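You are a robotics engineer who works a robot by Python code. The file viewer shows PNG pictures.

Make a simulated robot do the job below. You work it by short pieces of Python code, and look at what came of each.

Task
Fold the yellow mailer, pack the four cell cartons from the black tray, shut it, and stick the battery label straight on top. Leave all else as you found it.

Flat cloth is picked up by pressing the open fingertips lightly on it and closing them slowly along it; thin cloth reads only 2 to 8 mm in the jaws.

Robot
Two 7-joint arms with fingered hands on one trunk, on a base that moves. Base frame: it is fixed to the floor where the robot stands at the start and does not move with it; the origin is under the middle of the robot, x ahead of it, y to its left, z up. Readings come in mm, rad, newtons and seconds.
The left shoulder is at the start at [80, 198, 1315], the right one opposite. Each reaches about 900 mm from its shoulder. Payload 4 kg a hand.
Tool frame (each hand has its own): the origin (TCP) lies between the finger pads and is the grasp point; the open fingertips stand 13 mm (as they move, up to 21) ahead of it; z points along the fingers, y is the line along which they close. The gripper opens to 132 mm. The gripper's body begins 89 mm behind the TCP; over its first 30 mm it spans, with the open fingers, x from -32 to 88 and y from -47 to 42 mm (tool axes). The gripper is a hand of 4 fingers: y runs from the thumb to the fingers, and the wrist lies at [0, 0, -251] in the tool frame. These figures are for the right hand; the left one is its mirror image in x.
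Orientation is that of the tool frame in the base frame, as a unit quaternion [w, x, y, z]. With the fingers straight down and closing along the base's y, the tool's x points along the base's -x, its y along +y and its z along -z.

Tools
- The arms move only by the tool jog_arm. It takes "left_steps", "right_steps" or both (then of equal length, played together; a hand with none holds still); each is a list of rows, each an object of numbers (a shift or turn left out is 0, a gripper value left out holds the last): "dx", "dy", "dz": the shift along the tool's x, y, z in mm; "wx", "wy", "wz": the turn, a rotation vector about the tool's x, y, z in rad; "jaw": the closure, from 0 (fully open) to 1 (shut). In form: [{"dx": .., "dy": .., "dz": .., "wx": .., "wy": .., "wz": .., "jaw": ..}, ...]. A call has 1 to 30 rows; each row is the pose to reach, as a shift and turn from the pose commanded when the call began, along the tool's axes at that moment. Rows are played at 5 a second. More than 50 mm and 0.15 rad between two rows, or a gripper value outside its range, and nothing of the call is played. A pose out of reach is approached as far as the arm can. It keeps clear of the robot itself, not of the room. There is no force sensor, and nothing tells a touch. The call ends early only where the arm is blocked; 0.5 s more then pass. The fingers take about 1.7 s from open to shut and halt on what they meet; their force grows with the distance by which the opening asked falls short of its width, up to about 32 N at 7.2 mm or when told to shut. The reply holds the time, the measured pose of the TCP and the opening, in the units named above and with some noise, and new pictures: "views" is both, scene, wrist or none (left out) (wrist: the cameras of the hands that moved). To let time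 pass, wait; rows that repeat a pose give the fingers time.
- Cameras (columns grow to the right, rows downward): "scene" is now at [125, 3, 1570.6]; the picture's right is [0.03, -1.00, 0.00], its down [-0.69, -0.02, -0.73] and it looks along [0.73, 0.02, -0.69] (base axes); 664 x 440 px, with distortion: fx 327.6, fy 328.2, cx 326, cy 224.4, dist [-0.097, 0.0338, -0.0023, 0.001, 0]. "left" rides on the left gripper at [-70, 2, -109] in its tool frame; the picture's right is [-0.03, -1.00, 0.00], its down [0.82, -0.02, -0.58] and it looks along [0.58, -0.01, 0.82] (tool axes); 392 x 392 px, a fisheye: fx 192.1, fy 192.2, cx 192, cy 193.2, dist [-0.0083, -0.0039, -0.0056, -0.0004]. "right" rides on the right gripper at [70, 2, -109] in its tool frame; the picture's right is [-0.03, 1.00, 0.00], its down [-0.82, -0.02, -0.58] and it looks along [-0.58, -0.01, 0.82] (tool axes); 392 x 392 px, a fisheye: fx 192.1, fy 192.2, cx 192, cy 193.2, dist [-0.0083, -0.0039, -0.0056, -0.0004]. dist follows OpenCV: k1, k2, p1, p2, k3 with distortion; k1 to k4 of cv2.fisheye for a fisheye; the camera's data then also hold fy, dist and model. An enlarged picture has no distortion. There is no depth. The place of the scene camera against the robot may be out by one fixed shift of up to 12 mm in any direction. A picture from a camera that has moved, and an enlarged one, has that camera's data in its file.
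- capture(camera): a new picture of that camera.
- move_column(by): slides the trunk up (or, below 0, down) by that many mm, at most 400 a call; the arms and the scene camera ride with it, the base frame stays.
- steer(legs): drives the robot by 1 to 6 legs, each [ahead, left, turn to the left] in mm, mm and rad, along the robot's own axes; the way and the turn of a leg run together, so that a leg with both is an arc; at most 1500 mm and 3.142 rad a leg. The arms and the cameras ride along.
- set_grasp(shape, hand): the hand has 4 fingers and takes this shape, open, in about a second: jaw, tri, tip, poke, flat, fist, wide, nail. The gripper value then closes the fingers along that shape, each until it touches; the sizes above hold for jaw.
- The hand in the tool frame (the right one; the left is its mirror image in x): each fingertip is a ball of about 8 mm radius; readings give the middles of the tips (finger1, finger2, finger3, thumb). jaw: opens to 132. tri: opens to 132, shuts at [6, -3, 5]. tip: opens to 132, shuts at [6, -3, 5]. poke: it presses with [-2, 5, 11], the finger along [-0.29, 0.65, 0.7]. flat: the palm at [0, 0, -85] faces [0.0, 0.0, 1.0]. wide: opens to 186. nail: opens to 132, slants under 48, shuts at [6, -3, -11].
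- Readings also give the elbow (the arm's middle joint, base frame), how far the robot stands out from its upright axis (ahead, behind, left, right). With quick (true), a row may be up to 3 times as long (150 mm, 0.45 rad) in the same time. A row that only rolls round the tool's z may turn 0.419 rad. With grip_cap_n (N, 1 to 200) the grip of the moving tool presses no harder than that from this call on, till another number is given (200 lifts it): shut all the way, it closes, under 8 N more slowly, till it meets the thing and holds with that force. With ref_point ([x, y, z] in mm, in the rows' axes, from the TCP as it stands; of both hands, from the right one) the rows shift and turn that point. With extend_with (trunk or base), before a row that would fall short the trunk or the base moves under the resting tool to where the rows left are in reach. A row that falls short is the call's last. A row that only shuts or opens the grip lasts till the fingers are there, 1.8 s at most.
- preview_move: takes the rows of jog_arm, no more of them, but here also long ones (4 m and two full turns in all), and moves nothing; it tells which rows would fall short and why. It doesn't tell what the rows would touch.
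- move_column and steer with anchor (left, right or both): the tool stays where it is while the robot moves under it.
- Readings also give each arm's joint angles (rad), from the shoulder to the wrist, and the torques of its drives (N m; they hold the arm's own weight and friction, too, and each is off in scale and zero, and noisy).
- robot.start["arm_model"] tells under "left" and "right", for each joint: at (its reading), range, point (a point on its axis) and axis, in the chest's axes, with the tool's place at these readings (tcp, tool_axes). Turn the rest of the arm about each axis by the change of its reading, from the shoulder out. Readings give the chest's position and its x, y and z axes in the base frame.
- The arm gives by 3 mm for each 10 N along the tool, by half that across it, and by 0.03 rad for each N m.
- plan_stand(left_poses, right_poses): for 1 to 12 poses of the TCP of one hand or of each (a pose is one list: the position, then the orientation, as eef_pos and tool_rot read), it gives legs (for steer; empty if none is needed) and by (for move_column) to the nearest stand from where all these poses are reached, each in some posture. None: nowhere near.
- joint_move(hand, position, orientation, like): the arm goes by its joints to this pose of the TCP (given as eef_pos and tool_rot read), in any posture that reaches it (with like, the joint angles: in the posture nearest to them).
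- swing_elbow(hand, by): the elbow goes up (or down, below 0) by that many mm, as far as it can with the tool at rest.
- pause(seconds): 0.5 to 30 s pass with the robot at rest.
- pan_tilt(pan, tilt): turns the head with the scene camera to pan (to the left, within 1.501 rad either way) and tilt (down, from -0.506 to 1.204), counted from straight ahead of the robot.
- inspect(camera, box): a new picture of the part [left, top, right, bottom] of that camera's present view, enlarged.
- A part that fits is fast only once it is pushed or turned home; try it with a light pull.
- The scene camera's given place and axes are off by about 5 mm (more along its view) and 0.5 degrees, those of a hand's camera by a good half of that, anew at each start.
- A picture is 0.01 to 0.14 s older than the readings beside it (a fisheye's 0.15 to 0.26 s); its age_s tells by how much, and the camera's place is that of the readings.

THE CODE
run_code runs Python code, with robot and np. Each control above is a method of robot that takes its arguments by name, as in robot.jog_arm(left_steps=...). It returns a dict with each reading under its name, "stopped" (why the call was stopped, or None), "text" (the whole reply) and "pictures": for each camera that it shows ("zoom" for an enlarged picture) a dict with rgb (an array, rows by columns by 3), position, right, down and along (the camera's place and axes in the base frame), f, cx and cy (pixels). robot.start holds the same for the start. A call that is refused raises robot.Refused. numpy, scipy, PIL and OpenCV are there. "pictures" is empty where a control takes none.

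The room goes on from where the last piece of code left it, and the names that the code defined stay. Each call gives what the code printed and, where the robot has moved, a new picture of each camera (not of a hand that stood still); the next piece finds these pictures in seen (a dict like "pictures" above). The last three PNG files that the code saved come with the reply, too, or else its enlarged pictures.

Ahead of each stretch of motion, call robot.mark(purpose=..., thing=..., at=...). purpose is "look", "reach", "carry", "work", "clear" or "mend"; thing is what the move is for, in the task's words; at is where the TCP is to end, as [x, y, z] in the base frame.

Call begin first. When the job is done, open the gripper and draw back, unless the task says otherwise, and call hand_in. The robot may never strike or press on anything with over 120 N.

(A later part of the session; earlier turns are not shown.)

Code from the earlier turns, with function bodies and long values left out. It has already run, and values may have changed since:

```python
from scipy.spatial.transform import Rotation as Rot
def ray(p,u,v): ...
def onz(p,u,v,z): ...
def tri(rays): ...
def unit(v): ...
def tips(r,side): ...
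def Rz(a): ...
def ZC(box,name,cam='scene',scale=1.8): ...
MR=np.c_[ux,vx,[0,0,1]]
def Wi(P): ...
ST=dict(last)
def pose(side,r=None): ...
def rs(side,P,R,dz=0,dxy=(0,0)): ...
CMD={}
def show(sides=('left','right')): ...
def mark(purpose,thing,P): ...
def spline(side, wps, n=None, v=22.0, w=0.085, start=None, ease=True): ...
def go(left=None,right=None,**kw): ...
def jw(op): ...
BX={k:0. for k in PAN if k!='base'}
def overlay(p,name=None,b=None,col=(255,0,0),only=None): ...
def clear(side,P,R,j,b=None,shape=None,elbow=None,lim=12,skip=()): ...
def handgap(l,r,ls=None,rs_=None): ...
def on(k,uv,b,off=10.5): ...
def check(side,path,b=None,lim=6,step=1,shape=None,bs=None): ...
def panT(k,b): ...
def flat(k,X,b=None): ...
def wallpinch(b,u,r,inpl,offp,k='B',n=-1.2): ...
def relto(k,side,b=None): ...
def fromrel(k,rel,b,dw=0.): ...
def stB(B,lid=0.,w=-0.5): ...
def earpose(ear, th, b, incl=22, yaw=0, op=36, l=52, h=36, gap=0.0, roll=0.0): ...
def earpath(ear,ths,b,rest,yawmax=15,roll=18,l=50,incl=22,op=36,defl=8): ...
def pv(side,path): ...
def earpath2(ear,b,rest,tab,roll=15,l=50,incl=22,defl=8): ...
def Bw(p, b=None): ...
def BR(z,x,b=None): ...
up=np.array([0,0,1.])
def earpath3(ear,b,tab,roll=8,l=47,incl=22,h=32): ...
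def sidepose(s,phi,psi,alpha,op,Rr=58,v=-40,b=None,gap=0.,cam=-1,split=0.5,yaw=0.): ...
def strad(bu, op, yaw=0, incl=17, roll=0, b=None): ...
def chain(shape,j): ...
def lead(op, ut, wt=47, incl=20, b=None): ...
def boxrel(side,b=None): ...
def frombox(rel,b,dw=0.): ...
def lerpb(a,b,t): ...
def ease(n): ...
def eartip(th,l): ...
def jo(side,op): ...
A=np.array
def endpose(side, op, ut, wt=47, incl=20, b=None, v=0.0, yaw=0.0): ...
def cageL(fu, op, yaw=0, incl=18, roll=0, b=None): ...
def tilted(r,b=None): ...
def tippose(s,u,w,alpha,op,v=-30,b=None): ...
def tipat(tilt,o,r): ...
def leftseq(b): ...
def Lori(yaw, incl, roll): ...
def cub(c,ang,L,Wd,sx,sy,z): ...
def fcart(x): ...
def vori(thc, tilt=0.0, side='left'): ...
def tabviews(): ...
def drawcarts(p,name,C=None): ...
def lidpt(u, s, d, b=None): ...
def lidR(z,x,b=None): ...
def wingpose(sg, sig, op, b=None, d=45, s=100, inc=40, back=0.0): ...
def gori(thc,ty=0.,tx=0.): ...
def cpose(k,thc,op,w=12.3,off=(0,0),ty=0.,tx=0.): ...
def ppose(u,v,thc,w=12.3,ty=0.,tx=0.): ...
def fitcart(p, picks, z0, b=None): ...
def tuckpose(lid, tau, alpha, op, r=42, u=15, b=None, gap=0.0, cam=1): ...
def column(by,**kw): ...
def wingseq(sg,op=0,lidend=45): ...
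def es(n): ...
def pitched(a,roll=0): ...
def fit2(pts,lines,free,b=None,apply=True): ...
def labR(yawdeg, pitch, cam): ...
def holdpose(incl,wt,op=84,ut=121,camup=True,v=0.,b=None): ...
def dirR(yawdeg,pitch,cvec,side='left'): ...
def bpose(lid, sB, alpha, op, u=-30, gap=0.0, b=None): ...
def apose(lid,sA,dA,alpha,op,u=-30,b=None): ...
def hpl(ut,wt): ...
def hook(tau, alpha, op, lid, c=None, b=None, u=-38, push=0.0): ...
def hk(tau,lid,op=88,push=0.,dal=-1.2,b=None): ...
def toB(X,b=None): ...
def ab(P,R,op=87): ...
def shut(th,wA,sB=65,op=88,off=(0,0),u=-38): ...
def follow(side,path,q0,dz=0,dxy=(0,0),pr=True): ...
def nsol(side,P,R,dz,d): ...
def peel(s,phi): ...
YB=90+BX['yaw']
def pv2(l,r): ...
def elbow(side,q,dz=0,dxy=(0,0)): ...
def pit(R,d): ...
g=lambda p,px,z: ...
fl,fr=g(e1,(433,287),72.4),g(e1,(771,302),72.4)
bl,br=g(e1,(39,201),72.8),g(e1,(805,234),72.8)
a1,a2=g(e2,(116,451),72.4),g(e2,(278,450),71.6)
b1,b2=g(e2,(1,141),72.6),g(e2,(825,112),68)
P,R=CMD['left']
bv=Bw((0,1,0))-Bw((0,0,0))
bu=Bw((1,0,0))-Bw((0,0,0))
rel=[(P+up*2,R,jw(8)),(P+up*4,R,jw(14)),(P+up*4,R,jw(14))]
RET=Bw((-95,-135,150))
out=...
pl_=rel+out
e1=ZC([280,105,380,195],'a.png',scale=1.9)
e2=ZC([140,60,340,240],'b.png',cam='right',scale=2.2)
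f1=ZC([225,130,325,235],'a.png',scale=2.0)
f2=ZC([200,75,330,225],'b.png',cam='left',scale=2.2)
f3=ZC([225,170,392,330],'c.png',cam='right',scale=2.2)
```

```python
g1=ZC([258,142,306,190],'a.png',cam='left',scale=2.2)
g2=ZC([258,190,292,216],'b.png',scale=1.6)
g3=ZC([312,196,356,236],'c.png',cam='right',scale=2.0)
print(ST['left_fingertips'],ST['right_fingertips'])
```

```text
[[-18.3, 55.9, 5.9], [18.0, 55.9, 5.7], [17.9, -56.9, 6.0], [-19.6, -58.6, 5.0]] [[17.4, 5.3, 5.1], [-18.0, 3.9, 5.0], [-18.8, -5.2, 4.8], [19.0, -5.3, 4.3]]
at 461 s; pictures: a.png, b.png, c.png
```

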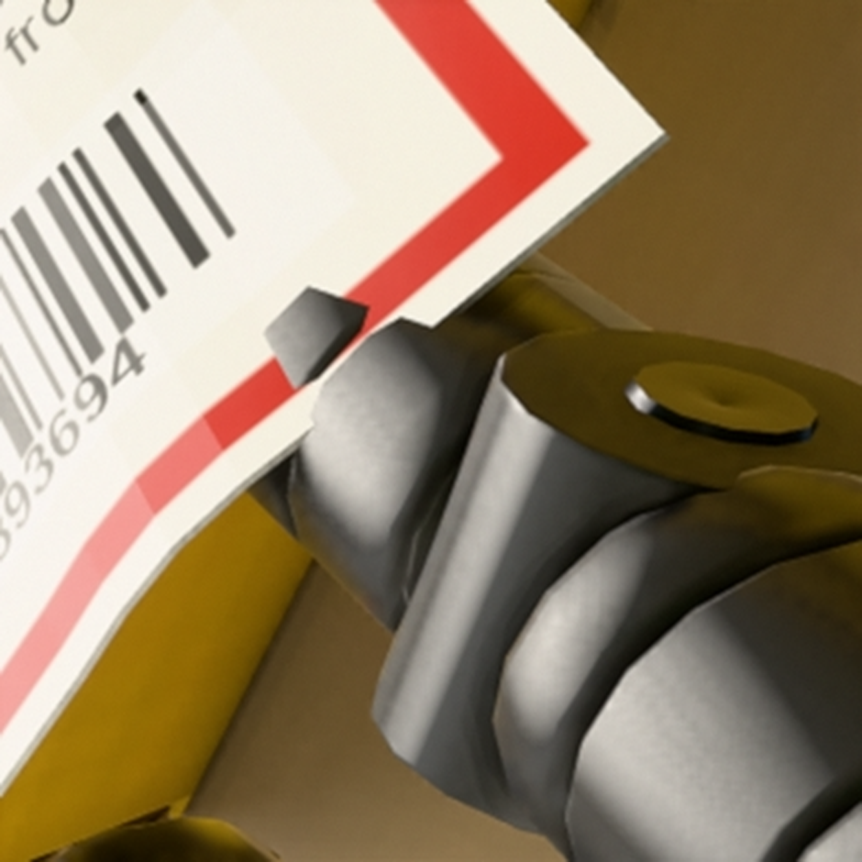

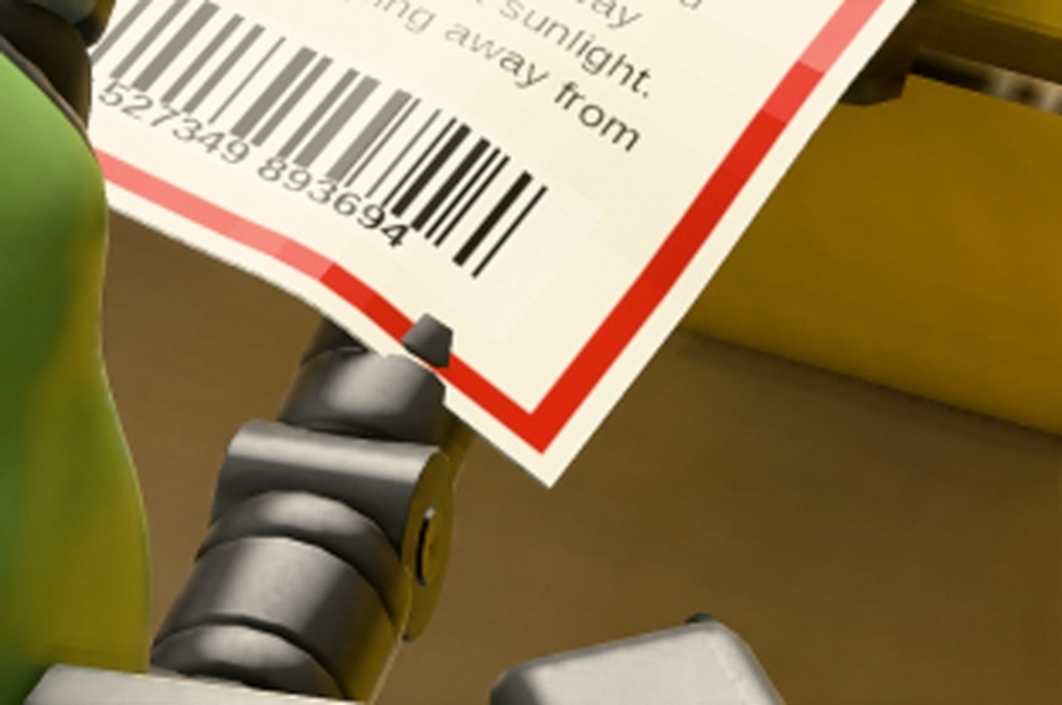

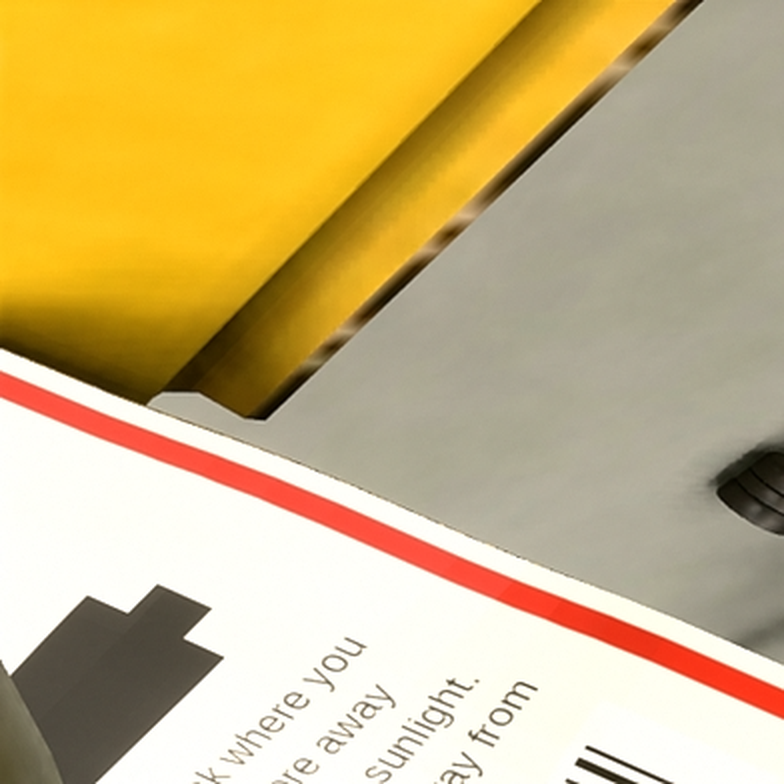

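```python
P,R=pose('left'); LB={}
for k,rl in [('FL',[(f1,631,262),(f2,96,494)]),('FR',[(f1,890,372),(f2,192,211),(f3,316,118)]),('NR',[(f1,676,662),(f2,473,490),(f3,551,214)]),('NL',[(f2,195,803),(f3,436,318)]),('pad',[(g2,428,340),(g1,315,338)])]:
    X,e=tri([ray(*r) for r in rl]); LB[k]=X; print(k,Wi(X).round(1),e,((X-P)@R).round(1))
print([round(float(np.linalg.norm(LB[a]-LB[b])),1) for a,b in [('FL','FR'),('NL','NR'),('FR','NR'),('FL','NL')]])
f4=ZC([225,110,375,230],'a.png',scale=1.9)
```

```text
FL [-257.3   88.4   78.2] [1.5, 1.5] [ 12.9 -24.8 116.9]
FR [-188.4   60.    70.5] [1.4, 2.0, 0.8] [-59.6 -39.  103.9]
NR [-231.4  -43.1   96.6] [1.3, 1.9, 0.6] [-32.6 -59.2  -5.8]
NL [-297.1  -11.4  112.6] [0.5, 0.5] [ 37.2 -36.    7.3]
pad [-244.8  -24.5   90.4] [0.5, 0.5] [-16.5 -58.3  11.7]
[75.0, 74.7, 114.8, 112.8]
at 461 s; pictures: a.png
```

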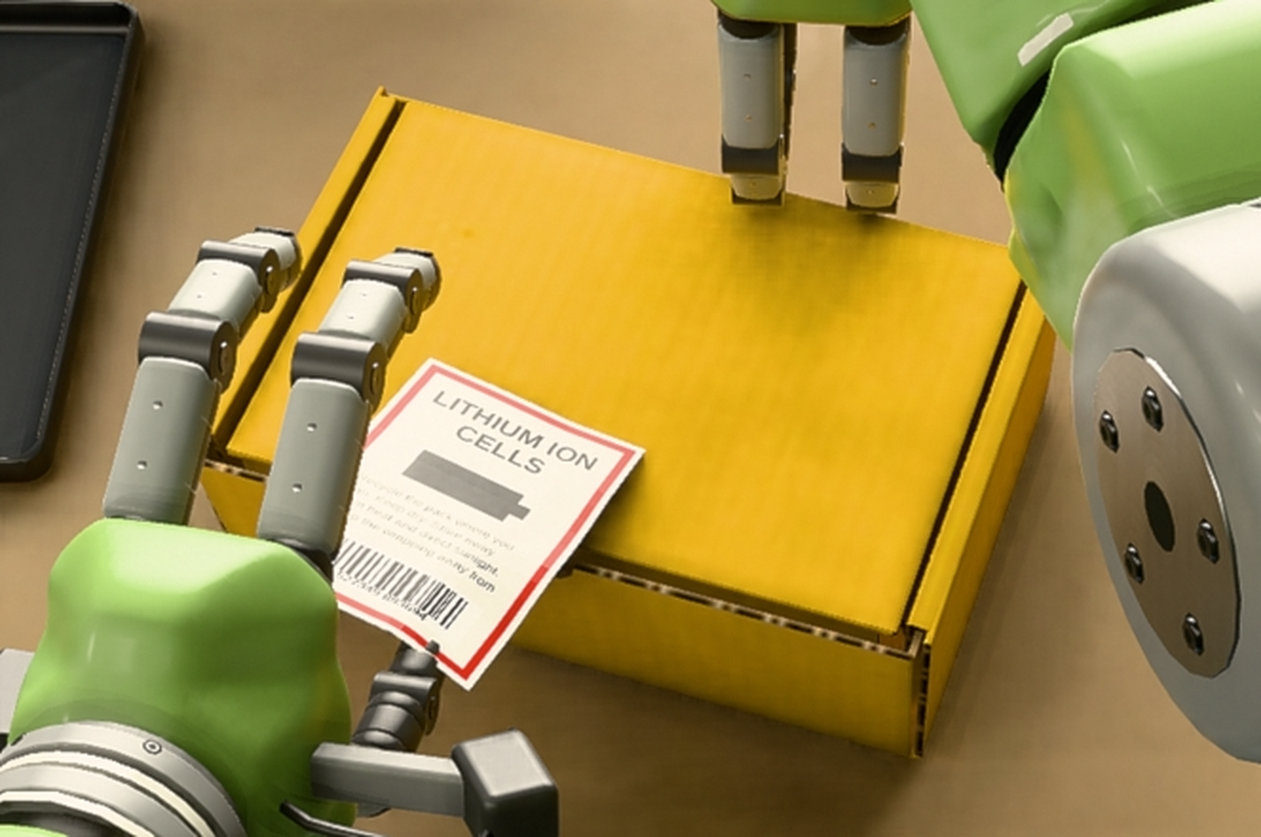

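```python
cs=[((407,103),72.8,(-110.3,74.7)),((226,455),68,(-110.3,-74)),((905,625),68,(110.3,-74)),((1005,244),72.8,None)]
X=A([Wi(onz(f4,*px,743+z)) for px,z,_ in cs]); print(X.round(1))
yaw=np.degrees(np.arctan2(*(X[2]-X[1])[1::-1])); print(yaw,np.degrees(np.arctan2(*(X[3]-X[0])[1::-1])),np.degrees(np.arctan2(*(X[0]-X[1])[1::-1]))-90,(X[0]+X[2])/2)
c=(X[0]+X[2])/2; old=dict(BX); BX.update(u=float(c[0]),v=float(c[1]),yaw=float(yaw)); print(old['u'],old['v'],old['yaw'])
overlay(f4,'a.png',only=['lid','F'])
print({k:toB(v).round(1).tolist() for k,v in LB.items()}, toB(tips(ST,'right')).round(1).tolist())
```

```text
[[-278.9  200.5   72.8]
 [-321.9   57.1   68. ]
 [-108.2   -1.1   68. ]
 [ -75.9  142.7   72.8]]
-15.23383570454137 -15.899964828331038 -16.713164034630253 [-193.5   99.7   70.4]
-159.0 123.7 -2.6
{'FL': [-58.6, -27.7, 78.2], 'FR': [15.4, -36.9, 70.5], 'NR': [1.0, -147.8, 96.6], 'NL': [-70.8, -134.4, 112.6], 'pad': [-16.9, -133.3, 90.4]} [[55.5, 79.8, 80.7], [20.6, 73.6, 80.8], [17.9, 82.3, 81.0], [54.8, 90.5, 81.5]]
at 461 s; pictures: a.png
```

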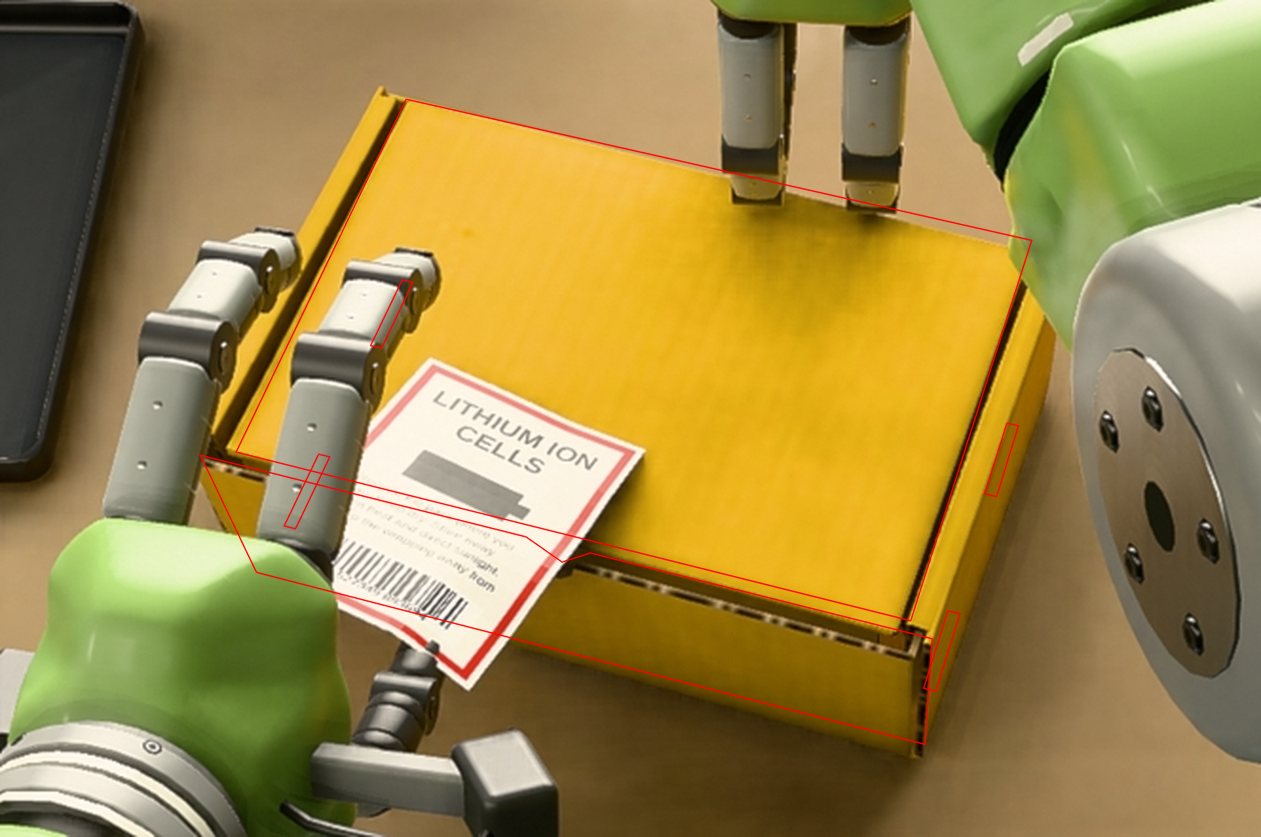

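```python
BX.update(yaw=-15.8,v=99.0); YB=90+BX['yaw']; Rr=BR((0,0,-1),(1,0,0))
P,R=CMD['left']; tipw=P+R@A([0,-(8+50),5.])
pl_=[]
for k,op in enumerate([88,74,60,46,32,18,6,0]):
    pl_.append((tipw+up*(1.2*(k+1))-R@A([0,-(8+op/2),5.]),R,jw(op)))
Pq,Rq=CMD['right']
pr_=spline('right',[(Pq+up*22,None,None),(Bw((72,62,135)),Rr,1.0)],n=8)
print(pv2(pl_,pr_),toB(pl_[-1][0]).round(1))
mark('mend','battery label: take it back into the pinch',pl_[-1][0])
go(left=pl_,right=pr_); show()
f1=ZC([225,130,325,235],'a.png',scale=2.0)
f2=ZC([135,70,285,260],'b.png',cam='left',scale=2.2)
f3=ZC([170,120,392,330],'c.png',cam='right',scale=2.2)
```

```text
every row is in reach
 [ -32.6 -140.1  113.9]
left tcp [-265.   -27.3  113.1] err [-1.9 -0.3 -0.8] rot [ 1.  2. -1.] open 40.1 q [-0.22, -1.02, 0.63, 2.2, 0.13, -0.76, 0.26] tq [-0.19, -1.78, 9.12, 6.67, 0.04, 1.18, -0.02]
   tips [[-245.6, -22.7, 115.8], [-282.1, -17.3, 116.6], [-281.9, -22.3, 103.1], [-249.1, -49.4, 57.7]]
right tcp [-107.5  139.   135.4] err [-0.1 -0.   0.4] rot [1. 3. 3.] open 0.2 q [-0.31, 0.46, 1.18, 0.22, 0.89, -2.37, -1.65] tq [0.42, 17.77, 10.11, 4.85, -0.08, -0.15, 0.14]
   tips [[-92.2, 129.2, 130.3], [-125.9, 140.1, 130.5], [-124.2, 149.1, 130.7], [-87.8, 139.0, 131.0]]
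at 463 s; pictures: scene, right, left, a.png, b.png, c.png
```

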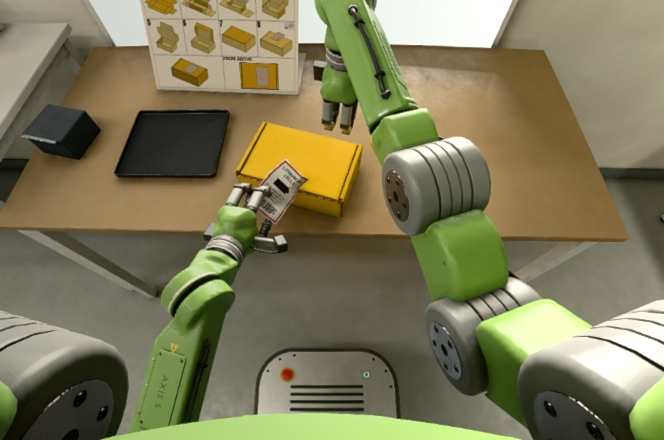

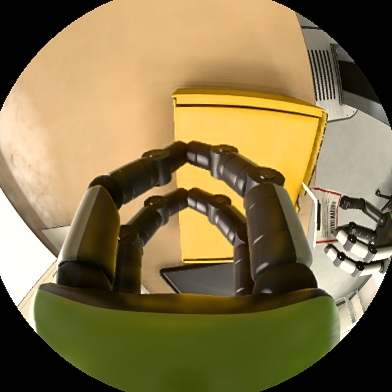

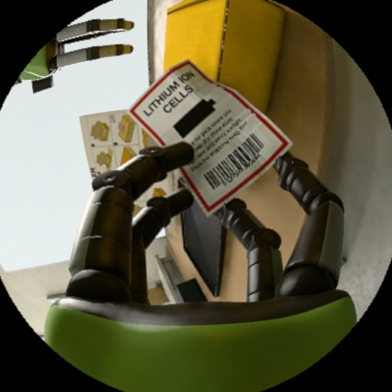

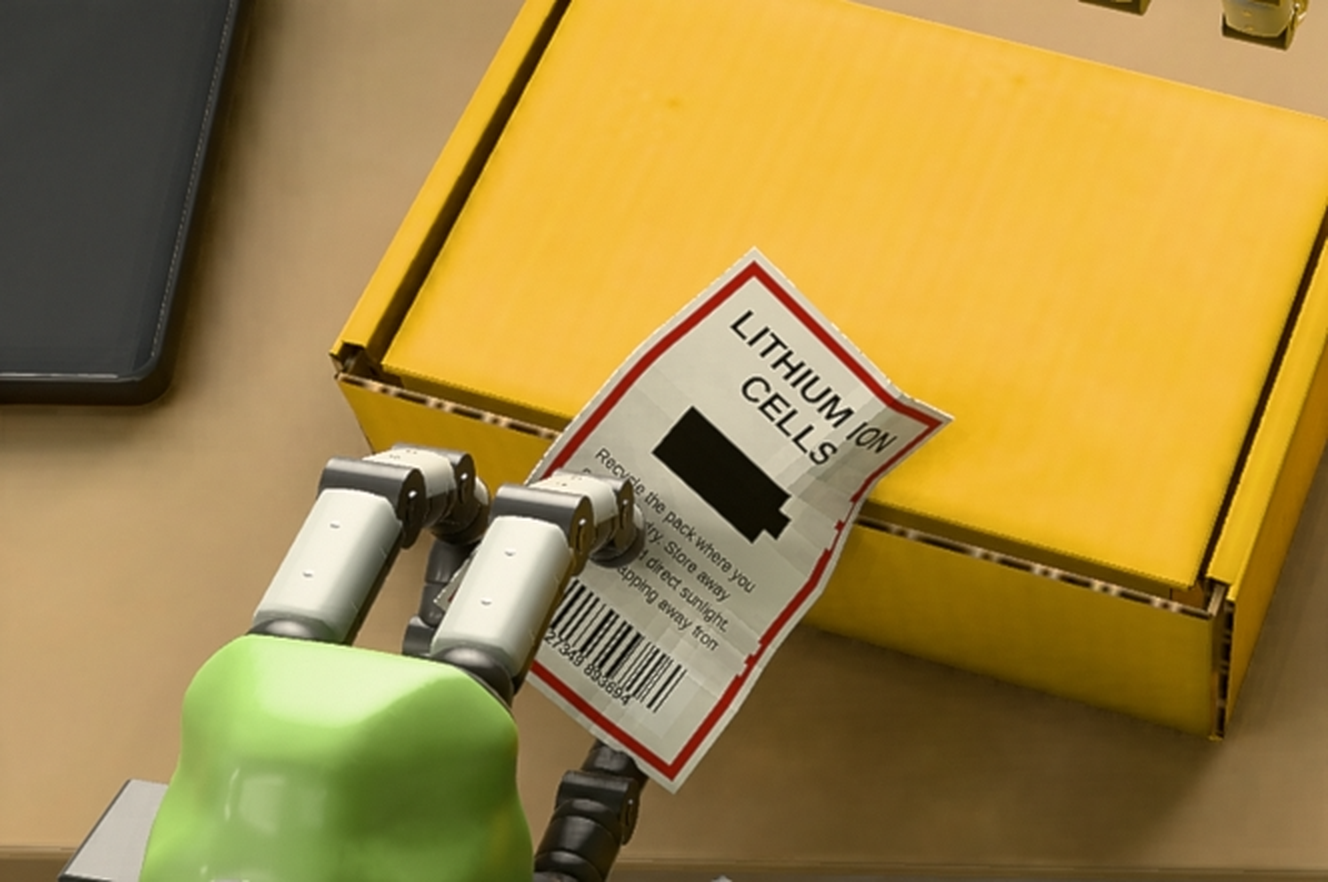

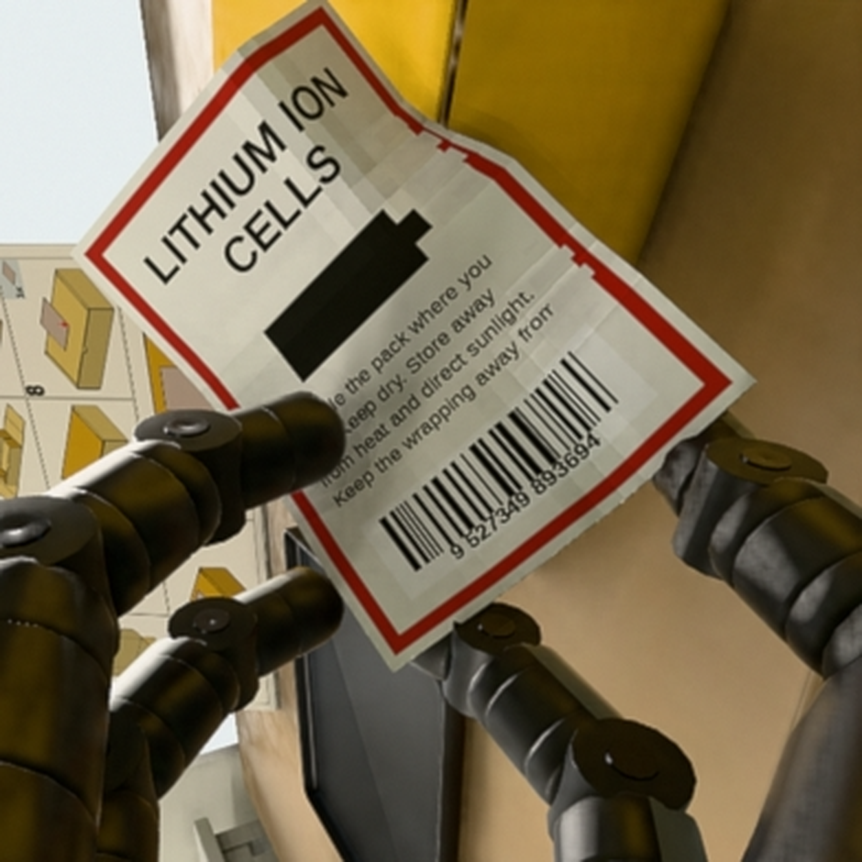

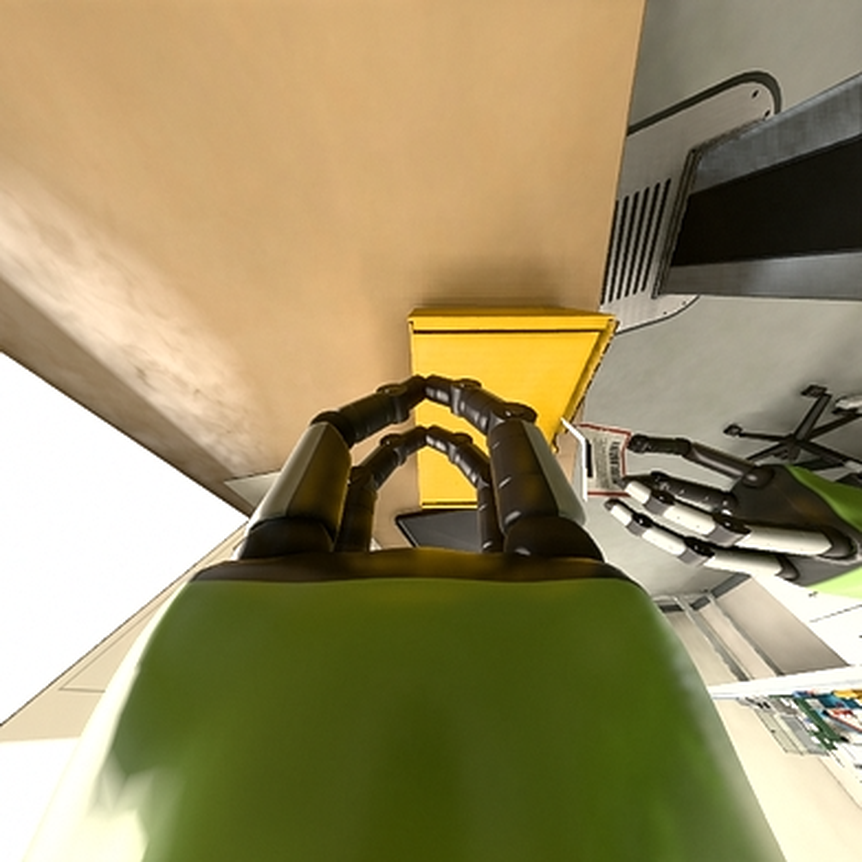

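```python
print(ST['left_fingertips'])
f2=ZC([110,45,305,230],'b.png',cam='left',scale=2.4)
f3=ZC([280,165,370,265],'c.png',cam='right',scale=2.2)
f1=ZC([245,150,315,235],'a.png',scale=2.0)
```

```text
[[-18.5, 5.5, 5.7], [18.4, 6.1, 5.3], [17.5, -8.2, 6.2], [-19.1, -58.5, 4.6]]
at 463 s; pictures: b.png, c.png, a.png
```

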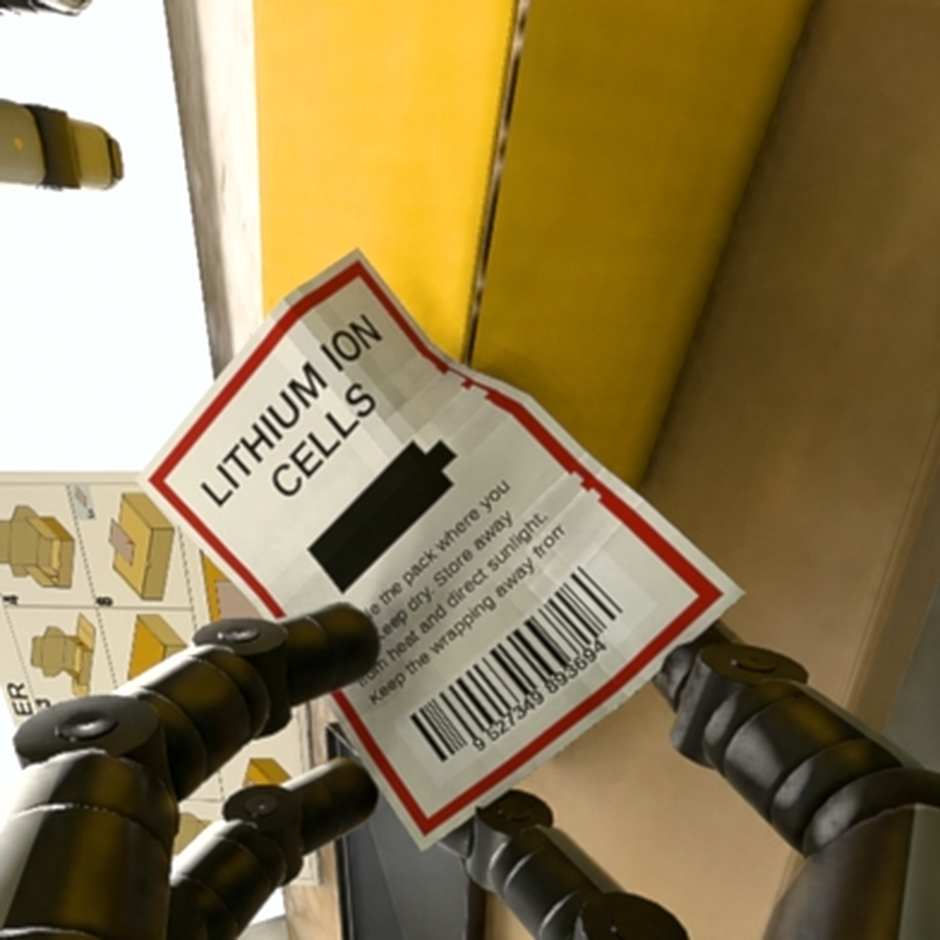

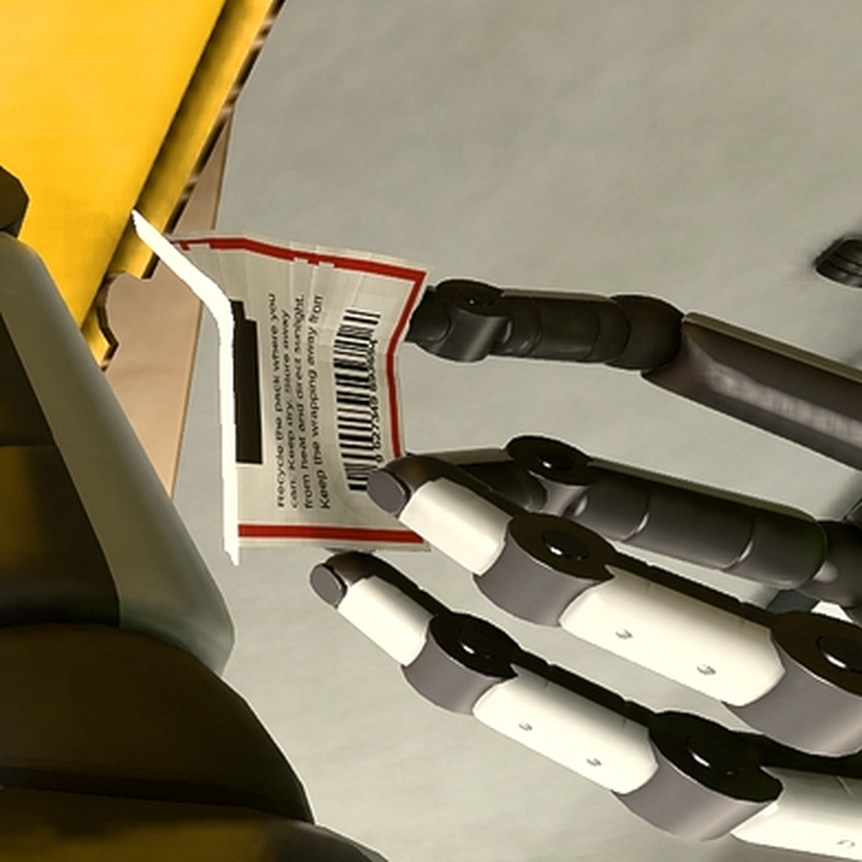

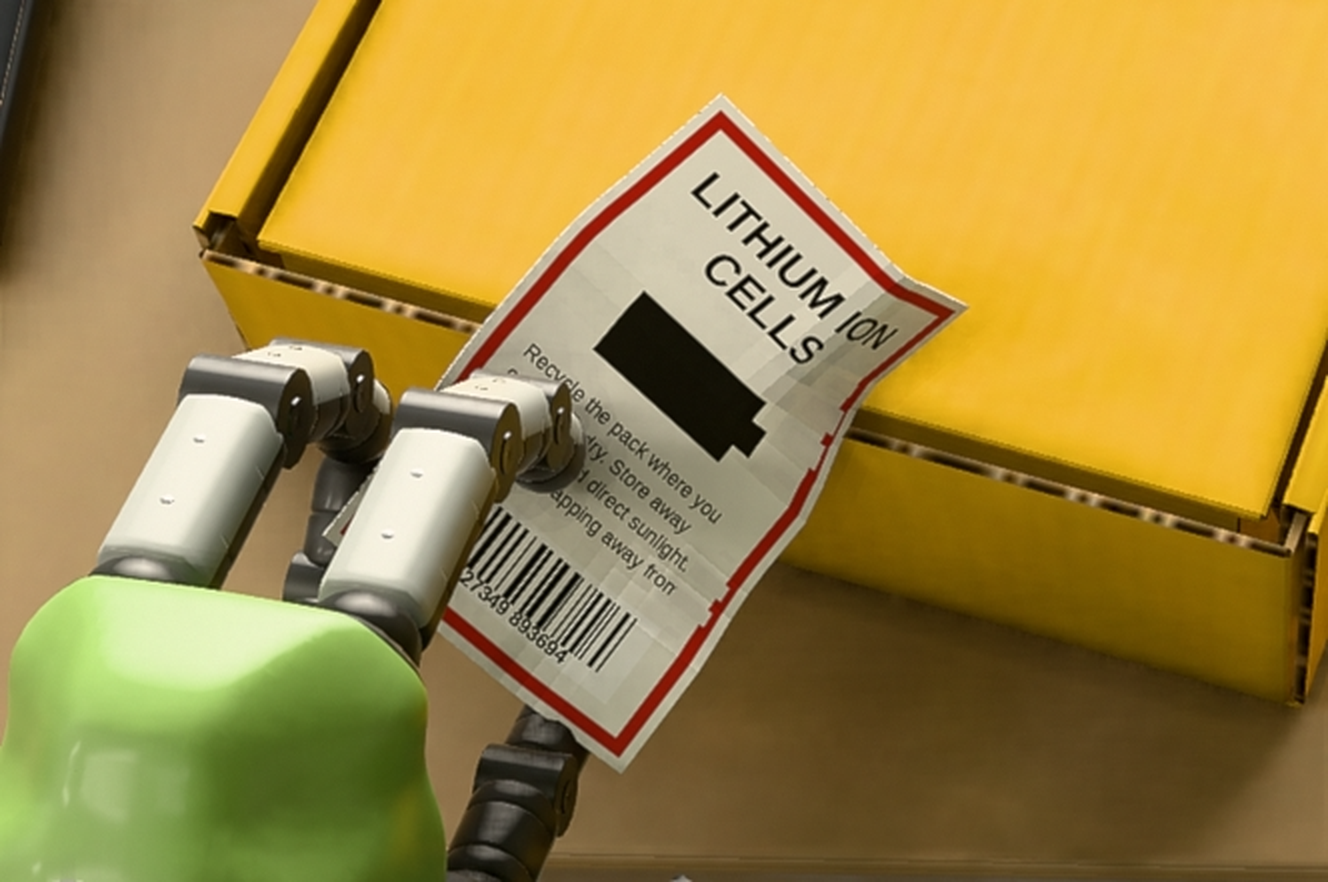

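```python
P,R=pose('left'); LB={}
for k,rl in [('FL',[(f1,722,94),(f2,138,481),(f3,235,563)]),('FR',[(f1,969,306),(f2,358,248),(f3,134,211)]),('Fk',[(f1,905,274),(f2,287,295)]),('NR',[(f1,621,772),(f2,745,592),(f3,433,270)]),('NL',[(f1,324,533),(f2,421,851),(f3,430,550)]),('Rm',[(f1,805,522),(f2,523,393),(f3,243,233)]),('R1',[(f1,858,405),(f2,447,360)])]:
    X,e=tri([ray(*r) for r in rl]); LB[k]=X; print(k,'box',toB(X).round(1),e,'tool',((X-P)@R).round(1))
print([round(float(np.linalg.norm(LB[a]-LB[b])),1) for a,b in [('FL','FR'),('NL','NR'),('FR','NR'),('FL','NL'),('FR','Fk')]])
print(toB(tips(ST,'left')).round(1).tolist())
```

```text
FL box [ -2.5 -64.7 146.8] [0.6, 1.4, 0.9] tool [-41.   60.   51.7]
FR box [ 41.5 -60.6  90.9] [0.8, 2.3, 1.5] tool [-85.4   8.3  73.2]
Fk box [ 33.6 -69.6 110.1] [1.9, 1.9] tool [-76.4  22.7  58.2]
NR box [   4.2 -166.2   63.6] [1.0, 2.9, 2.0] tool [-35.2 -57.3  -7.2]
NL box [ -51.2 -156.5  111.1] [0.9, 1.2, 0.7] tool [ 18.6  -7.3 -11.4]
Rm box [  21.4 -105.4   70.4] [1.1, 2.4, 1.6] tool [-59.8 -27.4  43.1]
R1 box [ 24.  -79.3  74.4] [1.4, 1.4] tool [-65.7 -13.4  64.9]
[71.4, 73.6, 115.3, 109.8, 22.6]
[[-16.9, -131.3, 115.8], [-53.5, -136.0, 116.6], [-52.1, -140.8, 103.1], [-13.1, -158.0, 57.7]]
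at 463 s; pictures: none, as the robot has not moved
```

```python
P,R=CMD['left']; bv=Bw((0,1,0))-Bw((0,0,0)); bu=Bw((1,0,0))-Bw((0,0,0))
pl_=[(P+up*44*t+bv*8*t*t,R,jw(op)) for t,op in zip([0,.05,.15,.3,.46,.62,.77,.89,.97,1],[14,28,42,56,70,84,96,100,100,100])]
print(pv('left',pl_))
mark('mend','battery label: lift it off the front edge',pl_[-1][0])
go(left=pl_); show(('left',)); print(ST['left_fingertips'])
f2=ZC([150,45,345,230],'b.png',cam='left',scale=2.4)
f3=ZC([270,160,380,275],'c.png',cam='right',scale=2.2)
f1=ZC([240,130,325,225],'a.png',scale=2.0)
```

```text
every row is in reach
left tcp [-261.1  -19.4  154.8] err [-0.2 -0.2 -3.1] rot [-2.  2.  0.] open 101.5 q [-0.22, -1.02, 0.74, 2.24, 0.19, -0.94, 0.31] tq [0.13, -0.5, 9.27, 6.39, -0.03, 1.26, -0.04]
   tips [[-238.5, 6.3, 205.2], [-274.0, 10.6, 205.9], [-281.9, -34.9, 100.4], [-247.3, -47.2, 90.4]]
[[-18.4, 57.8, 5.7], [17.3, 58.0, 4.5], [18.2, -57.2, 5.4], [-17.9, -69.1, 3.1]]
at 466 s; pictures: scene, left, b.png, c.png, a.png
```

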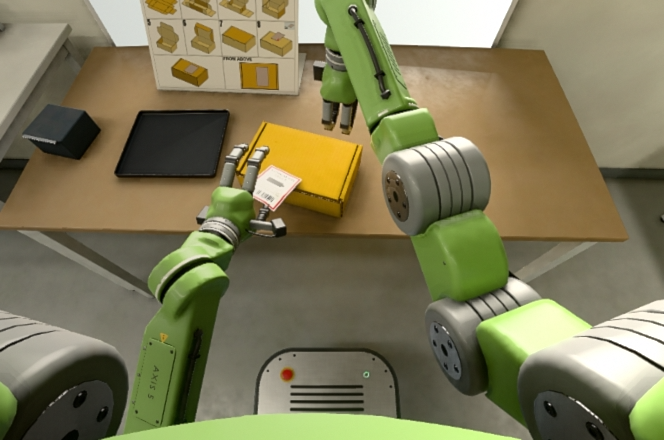

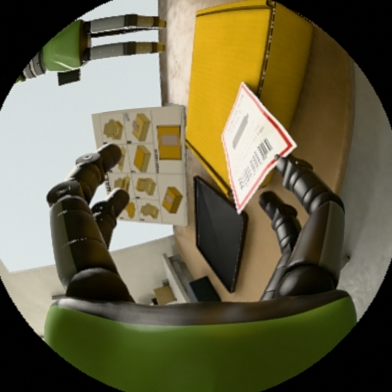

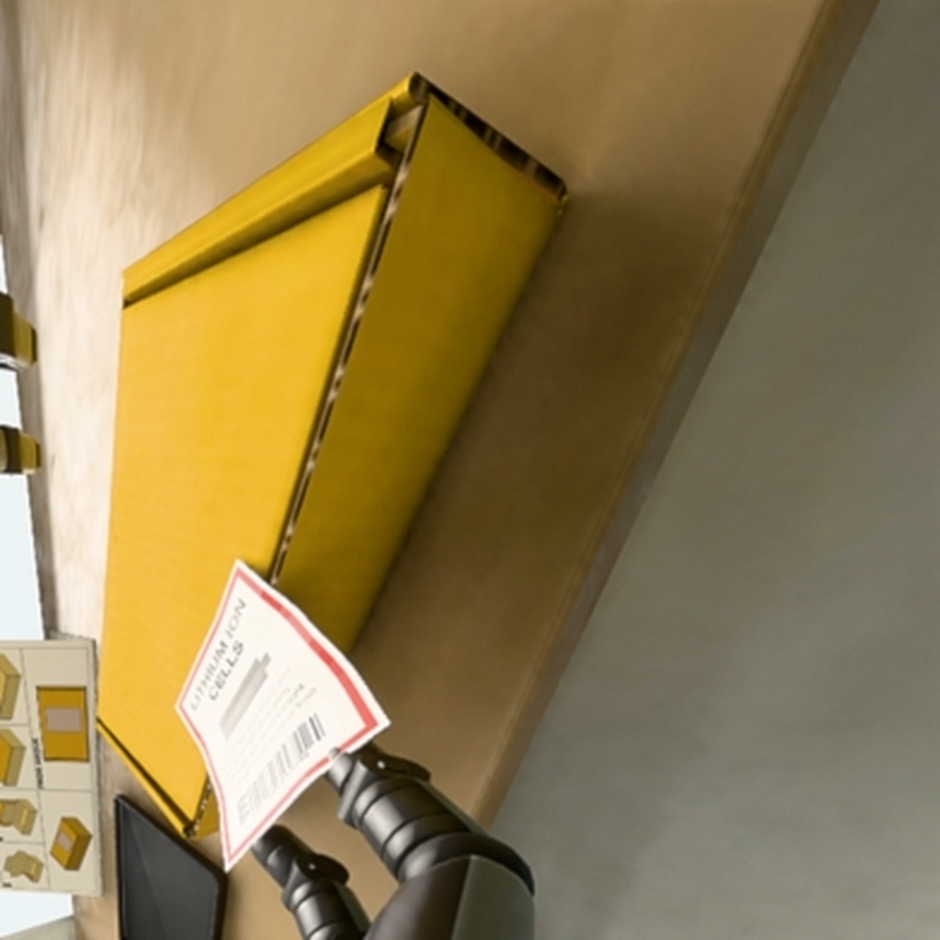

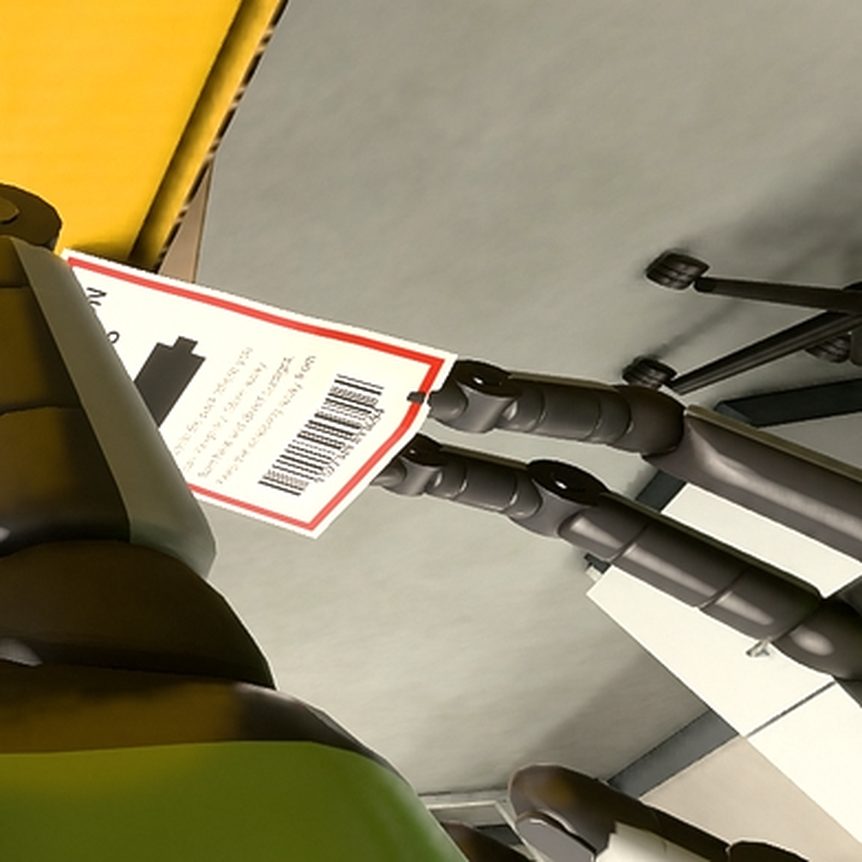

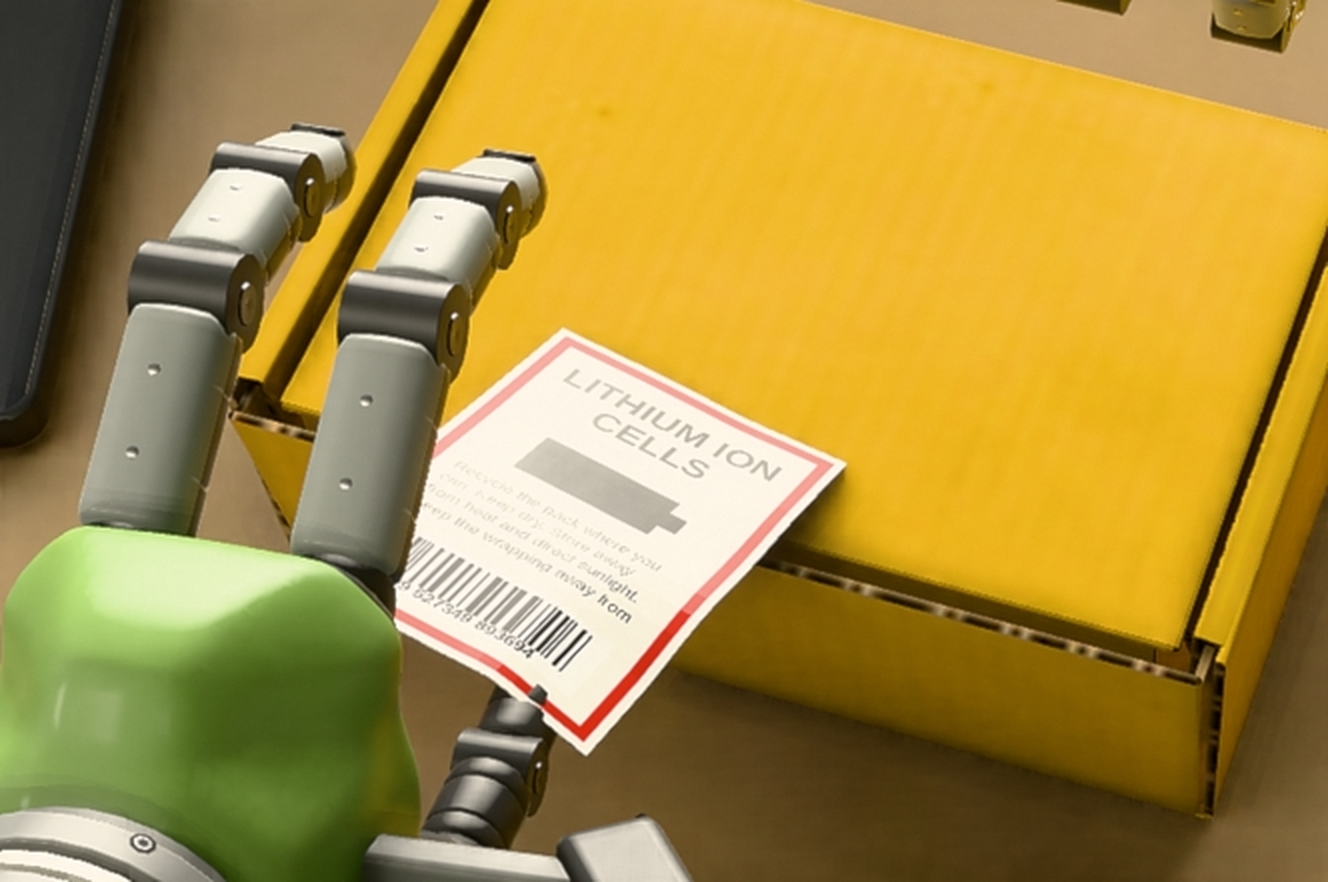

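```python
P,R=pose('left'); LB={}; LT={}
for k,rl in [('FL',[(f1,563,327),(f2,176,707)]),('FR',[(f1,846,464),(f2,238,558),(f3,63,249)]),('NR',[(f1,586,755),(f2,390,722),(f3,458,355)]),('NL',[(f2,227,871),(f3,316,539)]),('R1',[(f1,697,617),(f3,338,327)]),('pad',[(f1,538,693),(f3,415,397)])]:
    X,e=tri([ray(*r) for r in rl]); LB[k]=X; LT[k]=(X-P)@R; print(k,'box',toB(X).round(1),e,'tool',LT[k].round(1))
print([round(float(np.linalg.norm(LB[a]-LB[b])),1) for a,b in [('FL','FR'),('NL','NR'),('FR','NR'),('FL','NL')]])
print(toB(tips(ST,'left')).round(1).tolist())
print([toB(onz(f1,*px,743+68)).round(1) for px in [(282,403),(1180,645)]])
f5=ZC([262,146,304,188],'a.png',cam='left',scale=2.2)
```

```text
FL box [-52.1 -36.9  74.3] [2.7, 2.7] tool [  7.  -33.8 121.5]
FR box [ 23.  -53.3  70.6] [2.2, 4.3, 2.1] tool [-65.4 -47.6  99.5]
NR box [   4.  -162.4  103.3] [4.3, 6.0, 2.3] tool [-32.8 -61.1 -10.4]
NL box [ -68.1 -146.2  116. ] [4.1, 4.1] tool [ 36.7 -39.3   7.4]
R1 box [  13.3 -120.4  104.1] [0.5, 0.5] tool [-47.3 -43.7  26.3]
pad box [  -9.7 -150.7  110.6] [0.4, 0.4] tool [-20.7 -49.   -1.2]
[76.9, 75.0, 115.5, 118.1]
[[-18.1, -101.4, 205.2], [-53.4, -106.9, 205.9], [-48.6, -153.0, 100.4], [-11.9, -155.3, 90.4]]
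[array([-112.5,  -73.4,   68. ]), array([107.6, -75.6,  68. ])]
at 466 s; pictures: a.png
```

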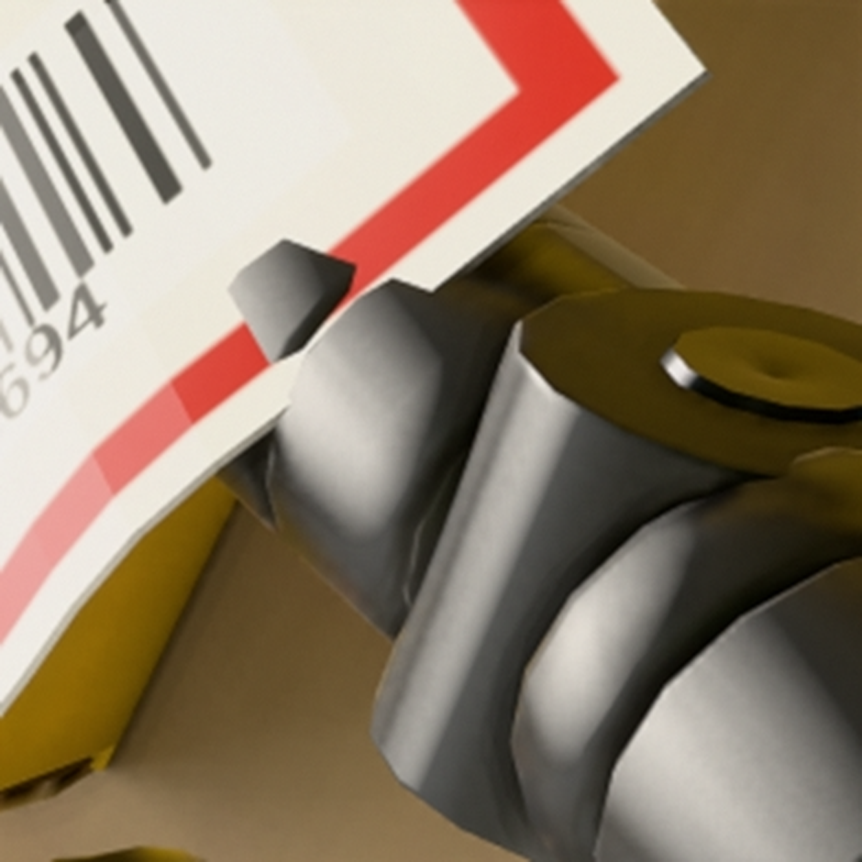

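```python
r=robot.capture(camera='left'); print({k:r[k] for k in r if 'left_f' in k or 'left_eef' in k or k=='time_s'})
aL=unit(A([0.963,0.205,0.172])); lL=A([-0.34,0.40,0.85]); lL=unit(lL-aL*(aL@lL)); Nm=A([2,-45,1.5])
def labpose(u,v,w,phi,dyaw=0.,roll=0.,j=None):
    Rb=MR@panT('base',BX)[0]@Rz(np.radians(dyaw))@Rot.from_rotvec([0,np.radians(roll),0]).as_matrix(); f=np.radians(phi)
    a=Rb@A([-1.,0,0]); l=Rb@A([0,np.cos(f),-np.sin(f)])
    R=np.c_[a,l,np.cross(a,l)]@np.c_[aL,lL,np.cross(aL,lL)].T
    return (Bw((u,v,w))-R@Nm,R,jw(100) if j is None else j)
def side(u,v,w,el,op=10):
    # right hand from the right, lower pair's tips at (u,v,w)
    e=np.radians(el); R=BR((-np.cos(e),0,-np.sin(e)),(0,0,1)); return (Bw((u,v,w))-R@A([-18,0,5.3]),R,jw(op))
BX['u']-=2; 
HV=labpose(20,-48,138,10); FIN=labpose(20,-52.6,95,20)
for p in (HV,FIN,labpose(20,-50,96,35)):
    Rm=MR.T@p[1]; print('yaw',np.degrees(np.arctan2(Rm[1,2],Rm[0,2])).round(1),'pitch',np.degrees(np.arcsin(-Rm[2,2])).round(1),'roll',np.degrees(np.arcsin(Rm[2,0])).round(1),rs('left',*p[:2]).split('|')[1],clear('left',*p,lim=15))
    print('   ',[(el,handgap(p,side(20,38,80,el))) for el in (25,32,40)])
for el in (25,32,40): print(el,rs('right',*side(20,38,80,el)[:2]),clear('right',*side(20,38,80,el),lim=15))
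print(ST['right_joint angles'])
```

```text
{}
yaw 86.6 pitch 37.0 roll -3.5  n7 q1 -0.5 q5 0.1..0.3 q6 -1.9..-1.4 q7 0.8..0.9 {}
    [(25, (29, 'tip-', 'prox-')), (32, (29, 'tip-', 'prox-')), (40, (17, 'tip+', 'cam'))]
yaw 88.7 pitch 46.8 roll -0.9  n7 q1 -0.4 q5 0.1..0.4 q6 -2.0..-1.5 q7 0.8..1.0 {'F:tip-': 10, 'F:mid-': 12, 'lid:tip-': 4, 'tuck:tip-': 9}
    [(25, (27, 'tip+', 'mid-')), (32, (25, 'tip+', 'mid-')), (40, (21, 'tip+', 'prox-'))]
yaw 95.0 pitch 61.1 roll 3.1  n6 q1 -0.4 q5 0.4..0.7 q6 -2.5..-1.9 q7 0.9..1.2 {'F:tip-': 14, 'lid:tip-': 6, 'tuck:tip-': 12}
    [(25, (10, 'tip+', 'mid+')), (32, (10, 'tip+', 'mid+')), (40, (10, 'tip+', 'mid+'))]
25 n5 q1 -0.0 q5 -2.6..-2.4 q6 1.5..1.6 q7 2.8..3.0 | n7 q1 -0.0 q5 1.6..1.6 q6 -1.7..-1.5 q7 0.5..0.9 {'B:tip+': 11, 'B:mid+': 9, 'lid:tip+': -2, 'lid:mid+': 2}
32 n4 q1 -0.1 q5 -2.7..-2.6 q6 1.5..1.6 q7 2.9..3.0 | n7 q1 -0.1 q5 1.4..1.5 q6 -1.8..-1.5 q7 0.6..1.1 {'B:tip+': 13, 'B:mid+': 11, 'lid:tip+': -2, 'lid:mid+': 4}
40 n1 q1 -0.1 q5 -2.8..-2.8 q6 1.5..1.5 q7 3.0..3.0 | n7 q1 -0.1 q5 1.3..1.4 q6 -1.9..-1.5 q7 0.7..1.2 {'B:tip+': 14, 'B:mid+': 12, 'lid:tip+': -2, 'lid:mid+': 6}
[-0.311, 0.463, 1.18, 0.225, 0.89, -2.37, -1.648]
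at 466 s; pictures: none, as the robot has not moved
```

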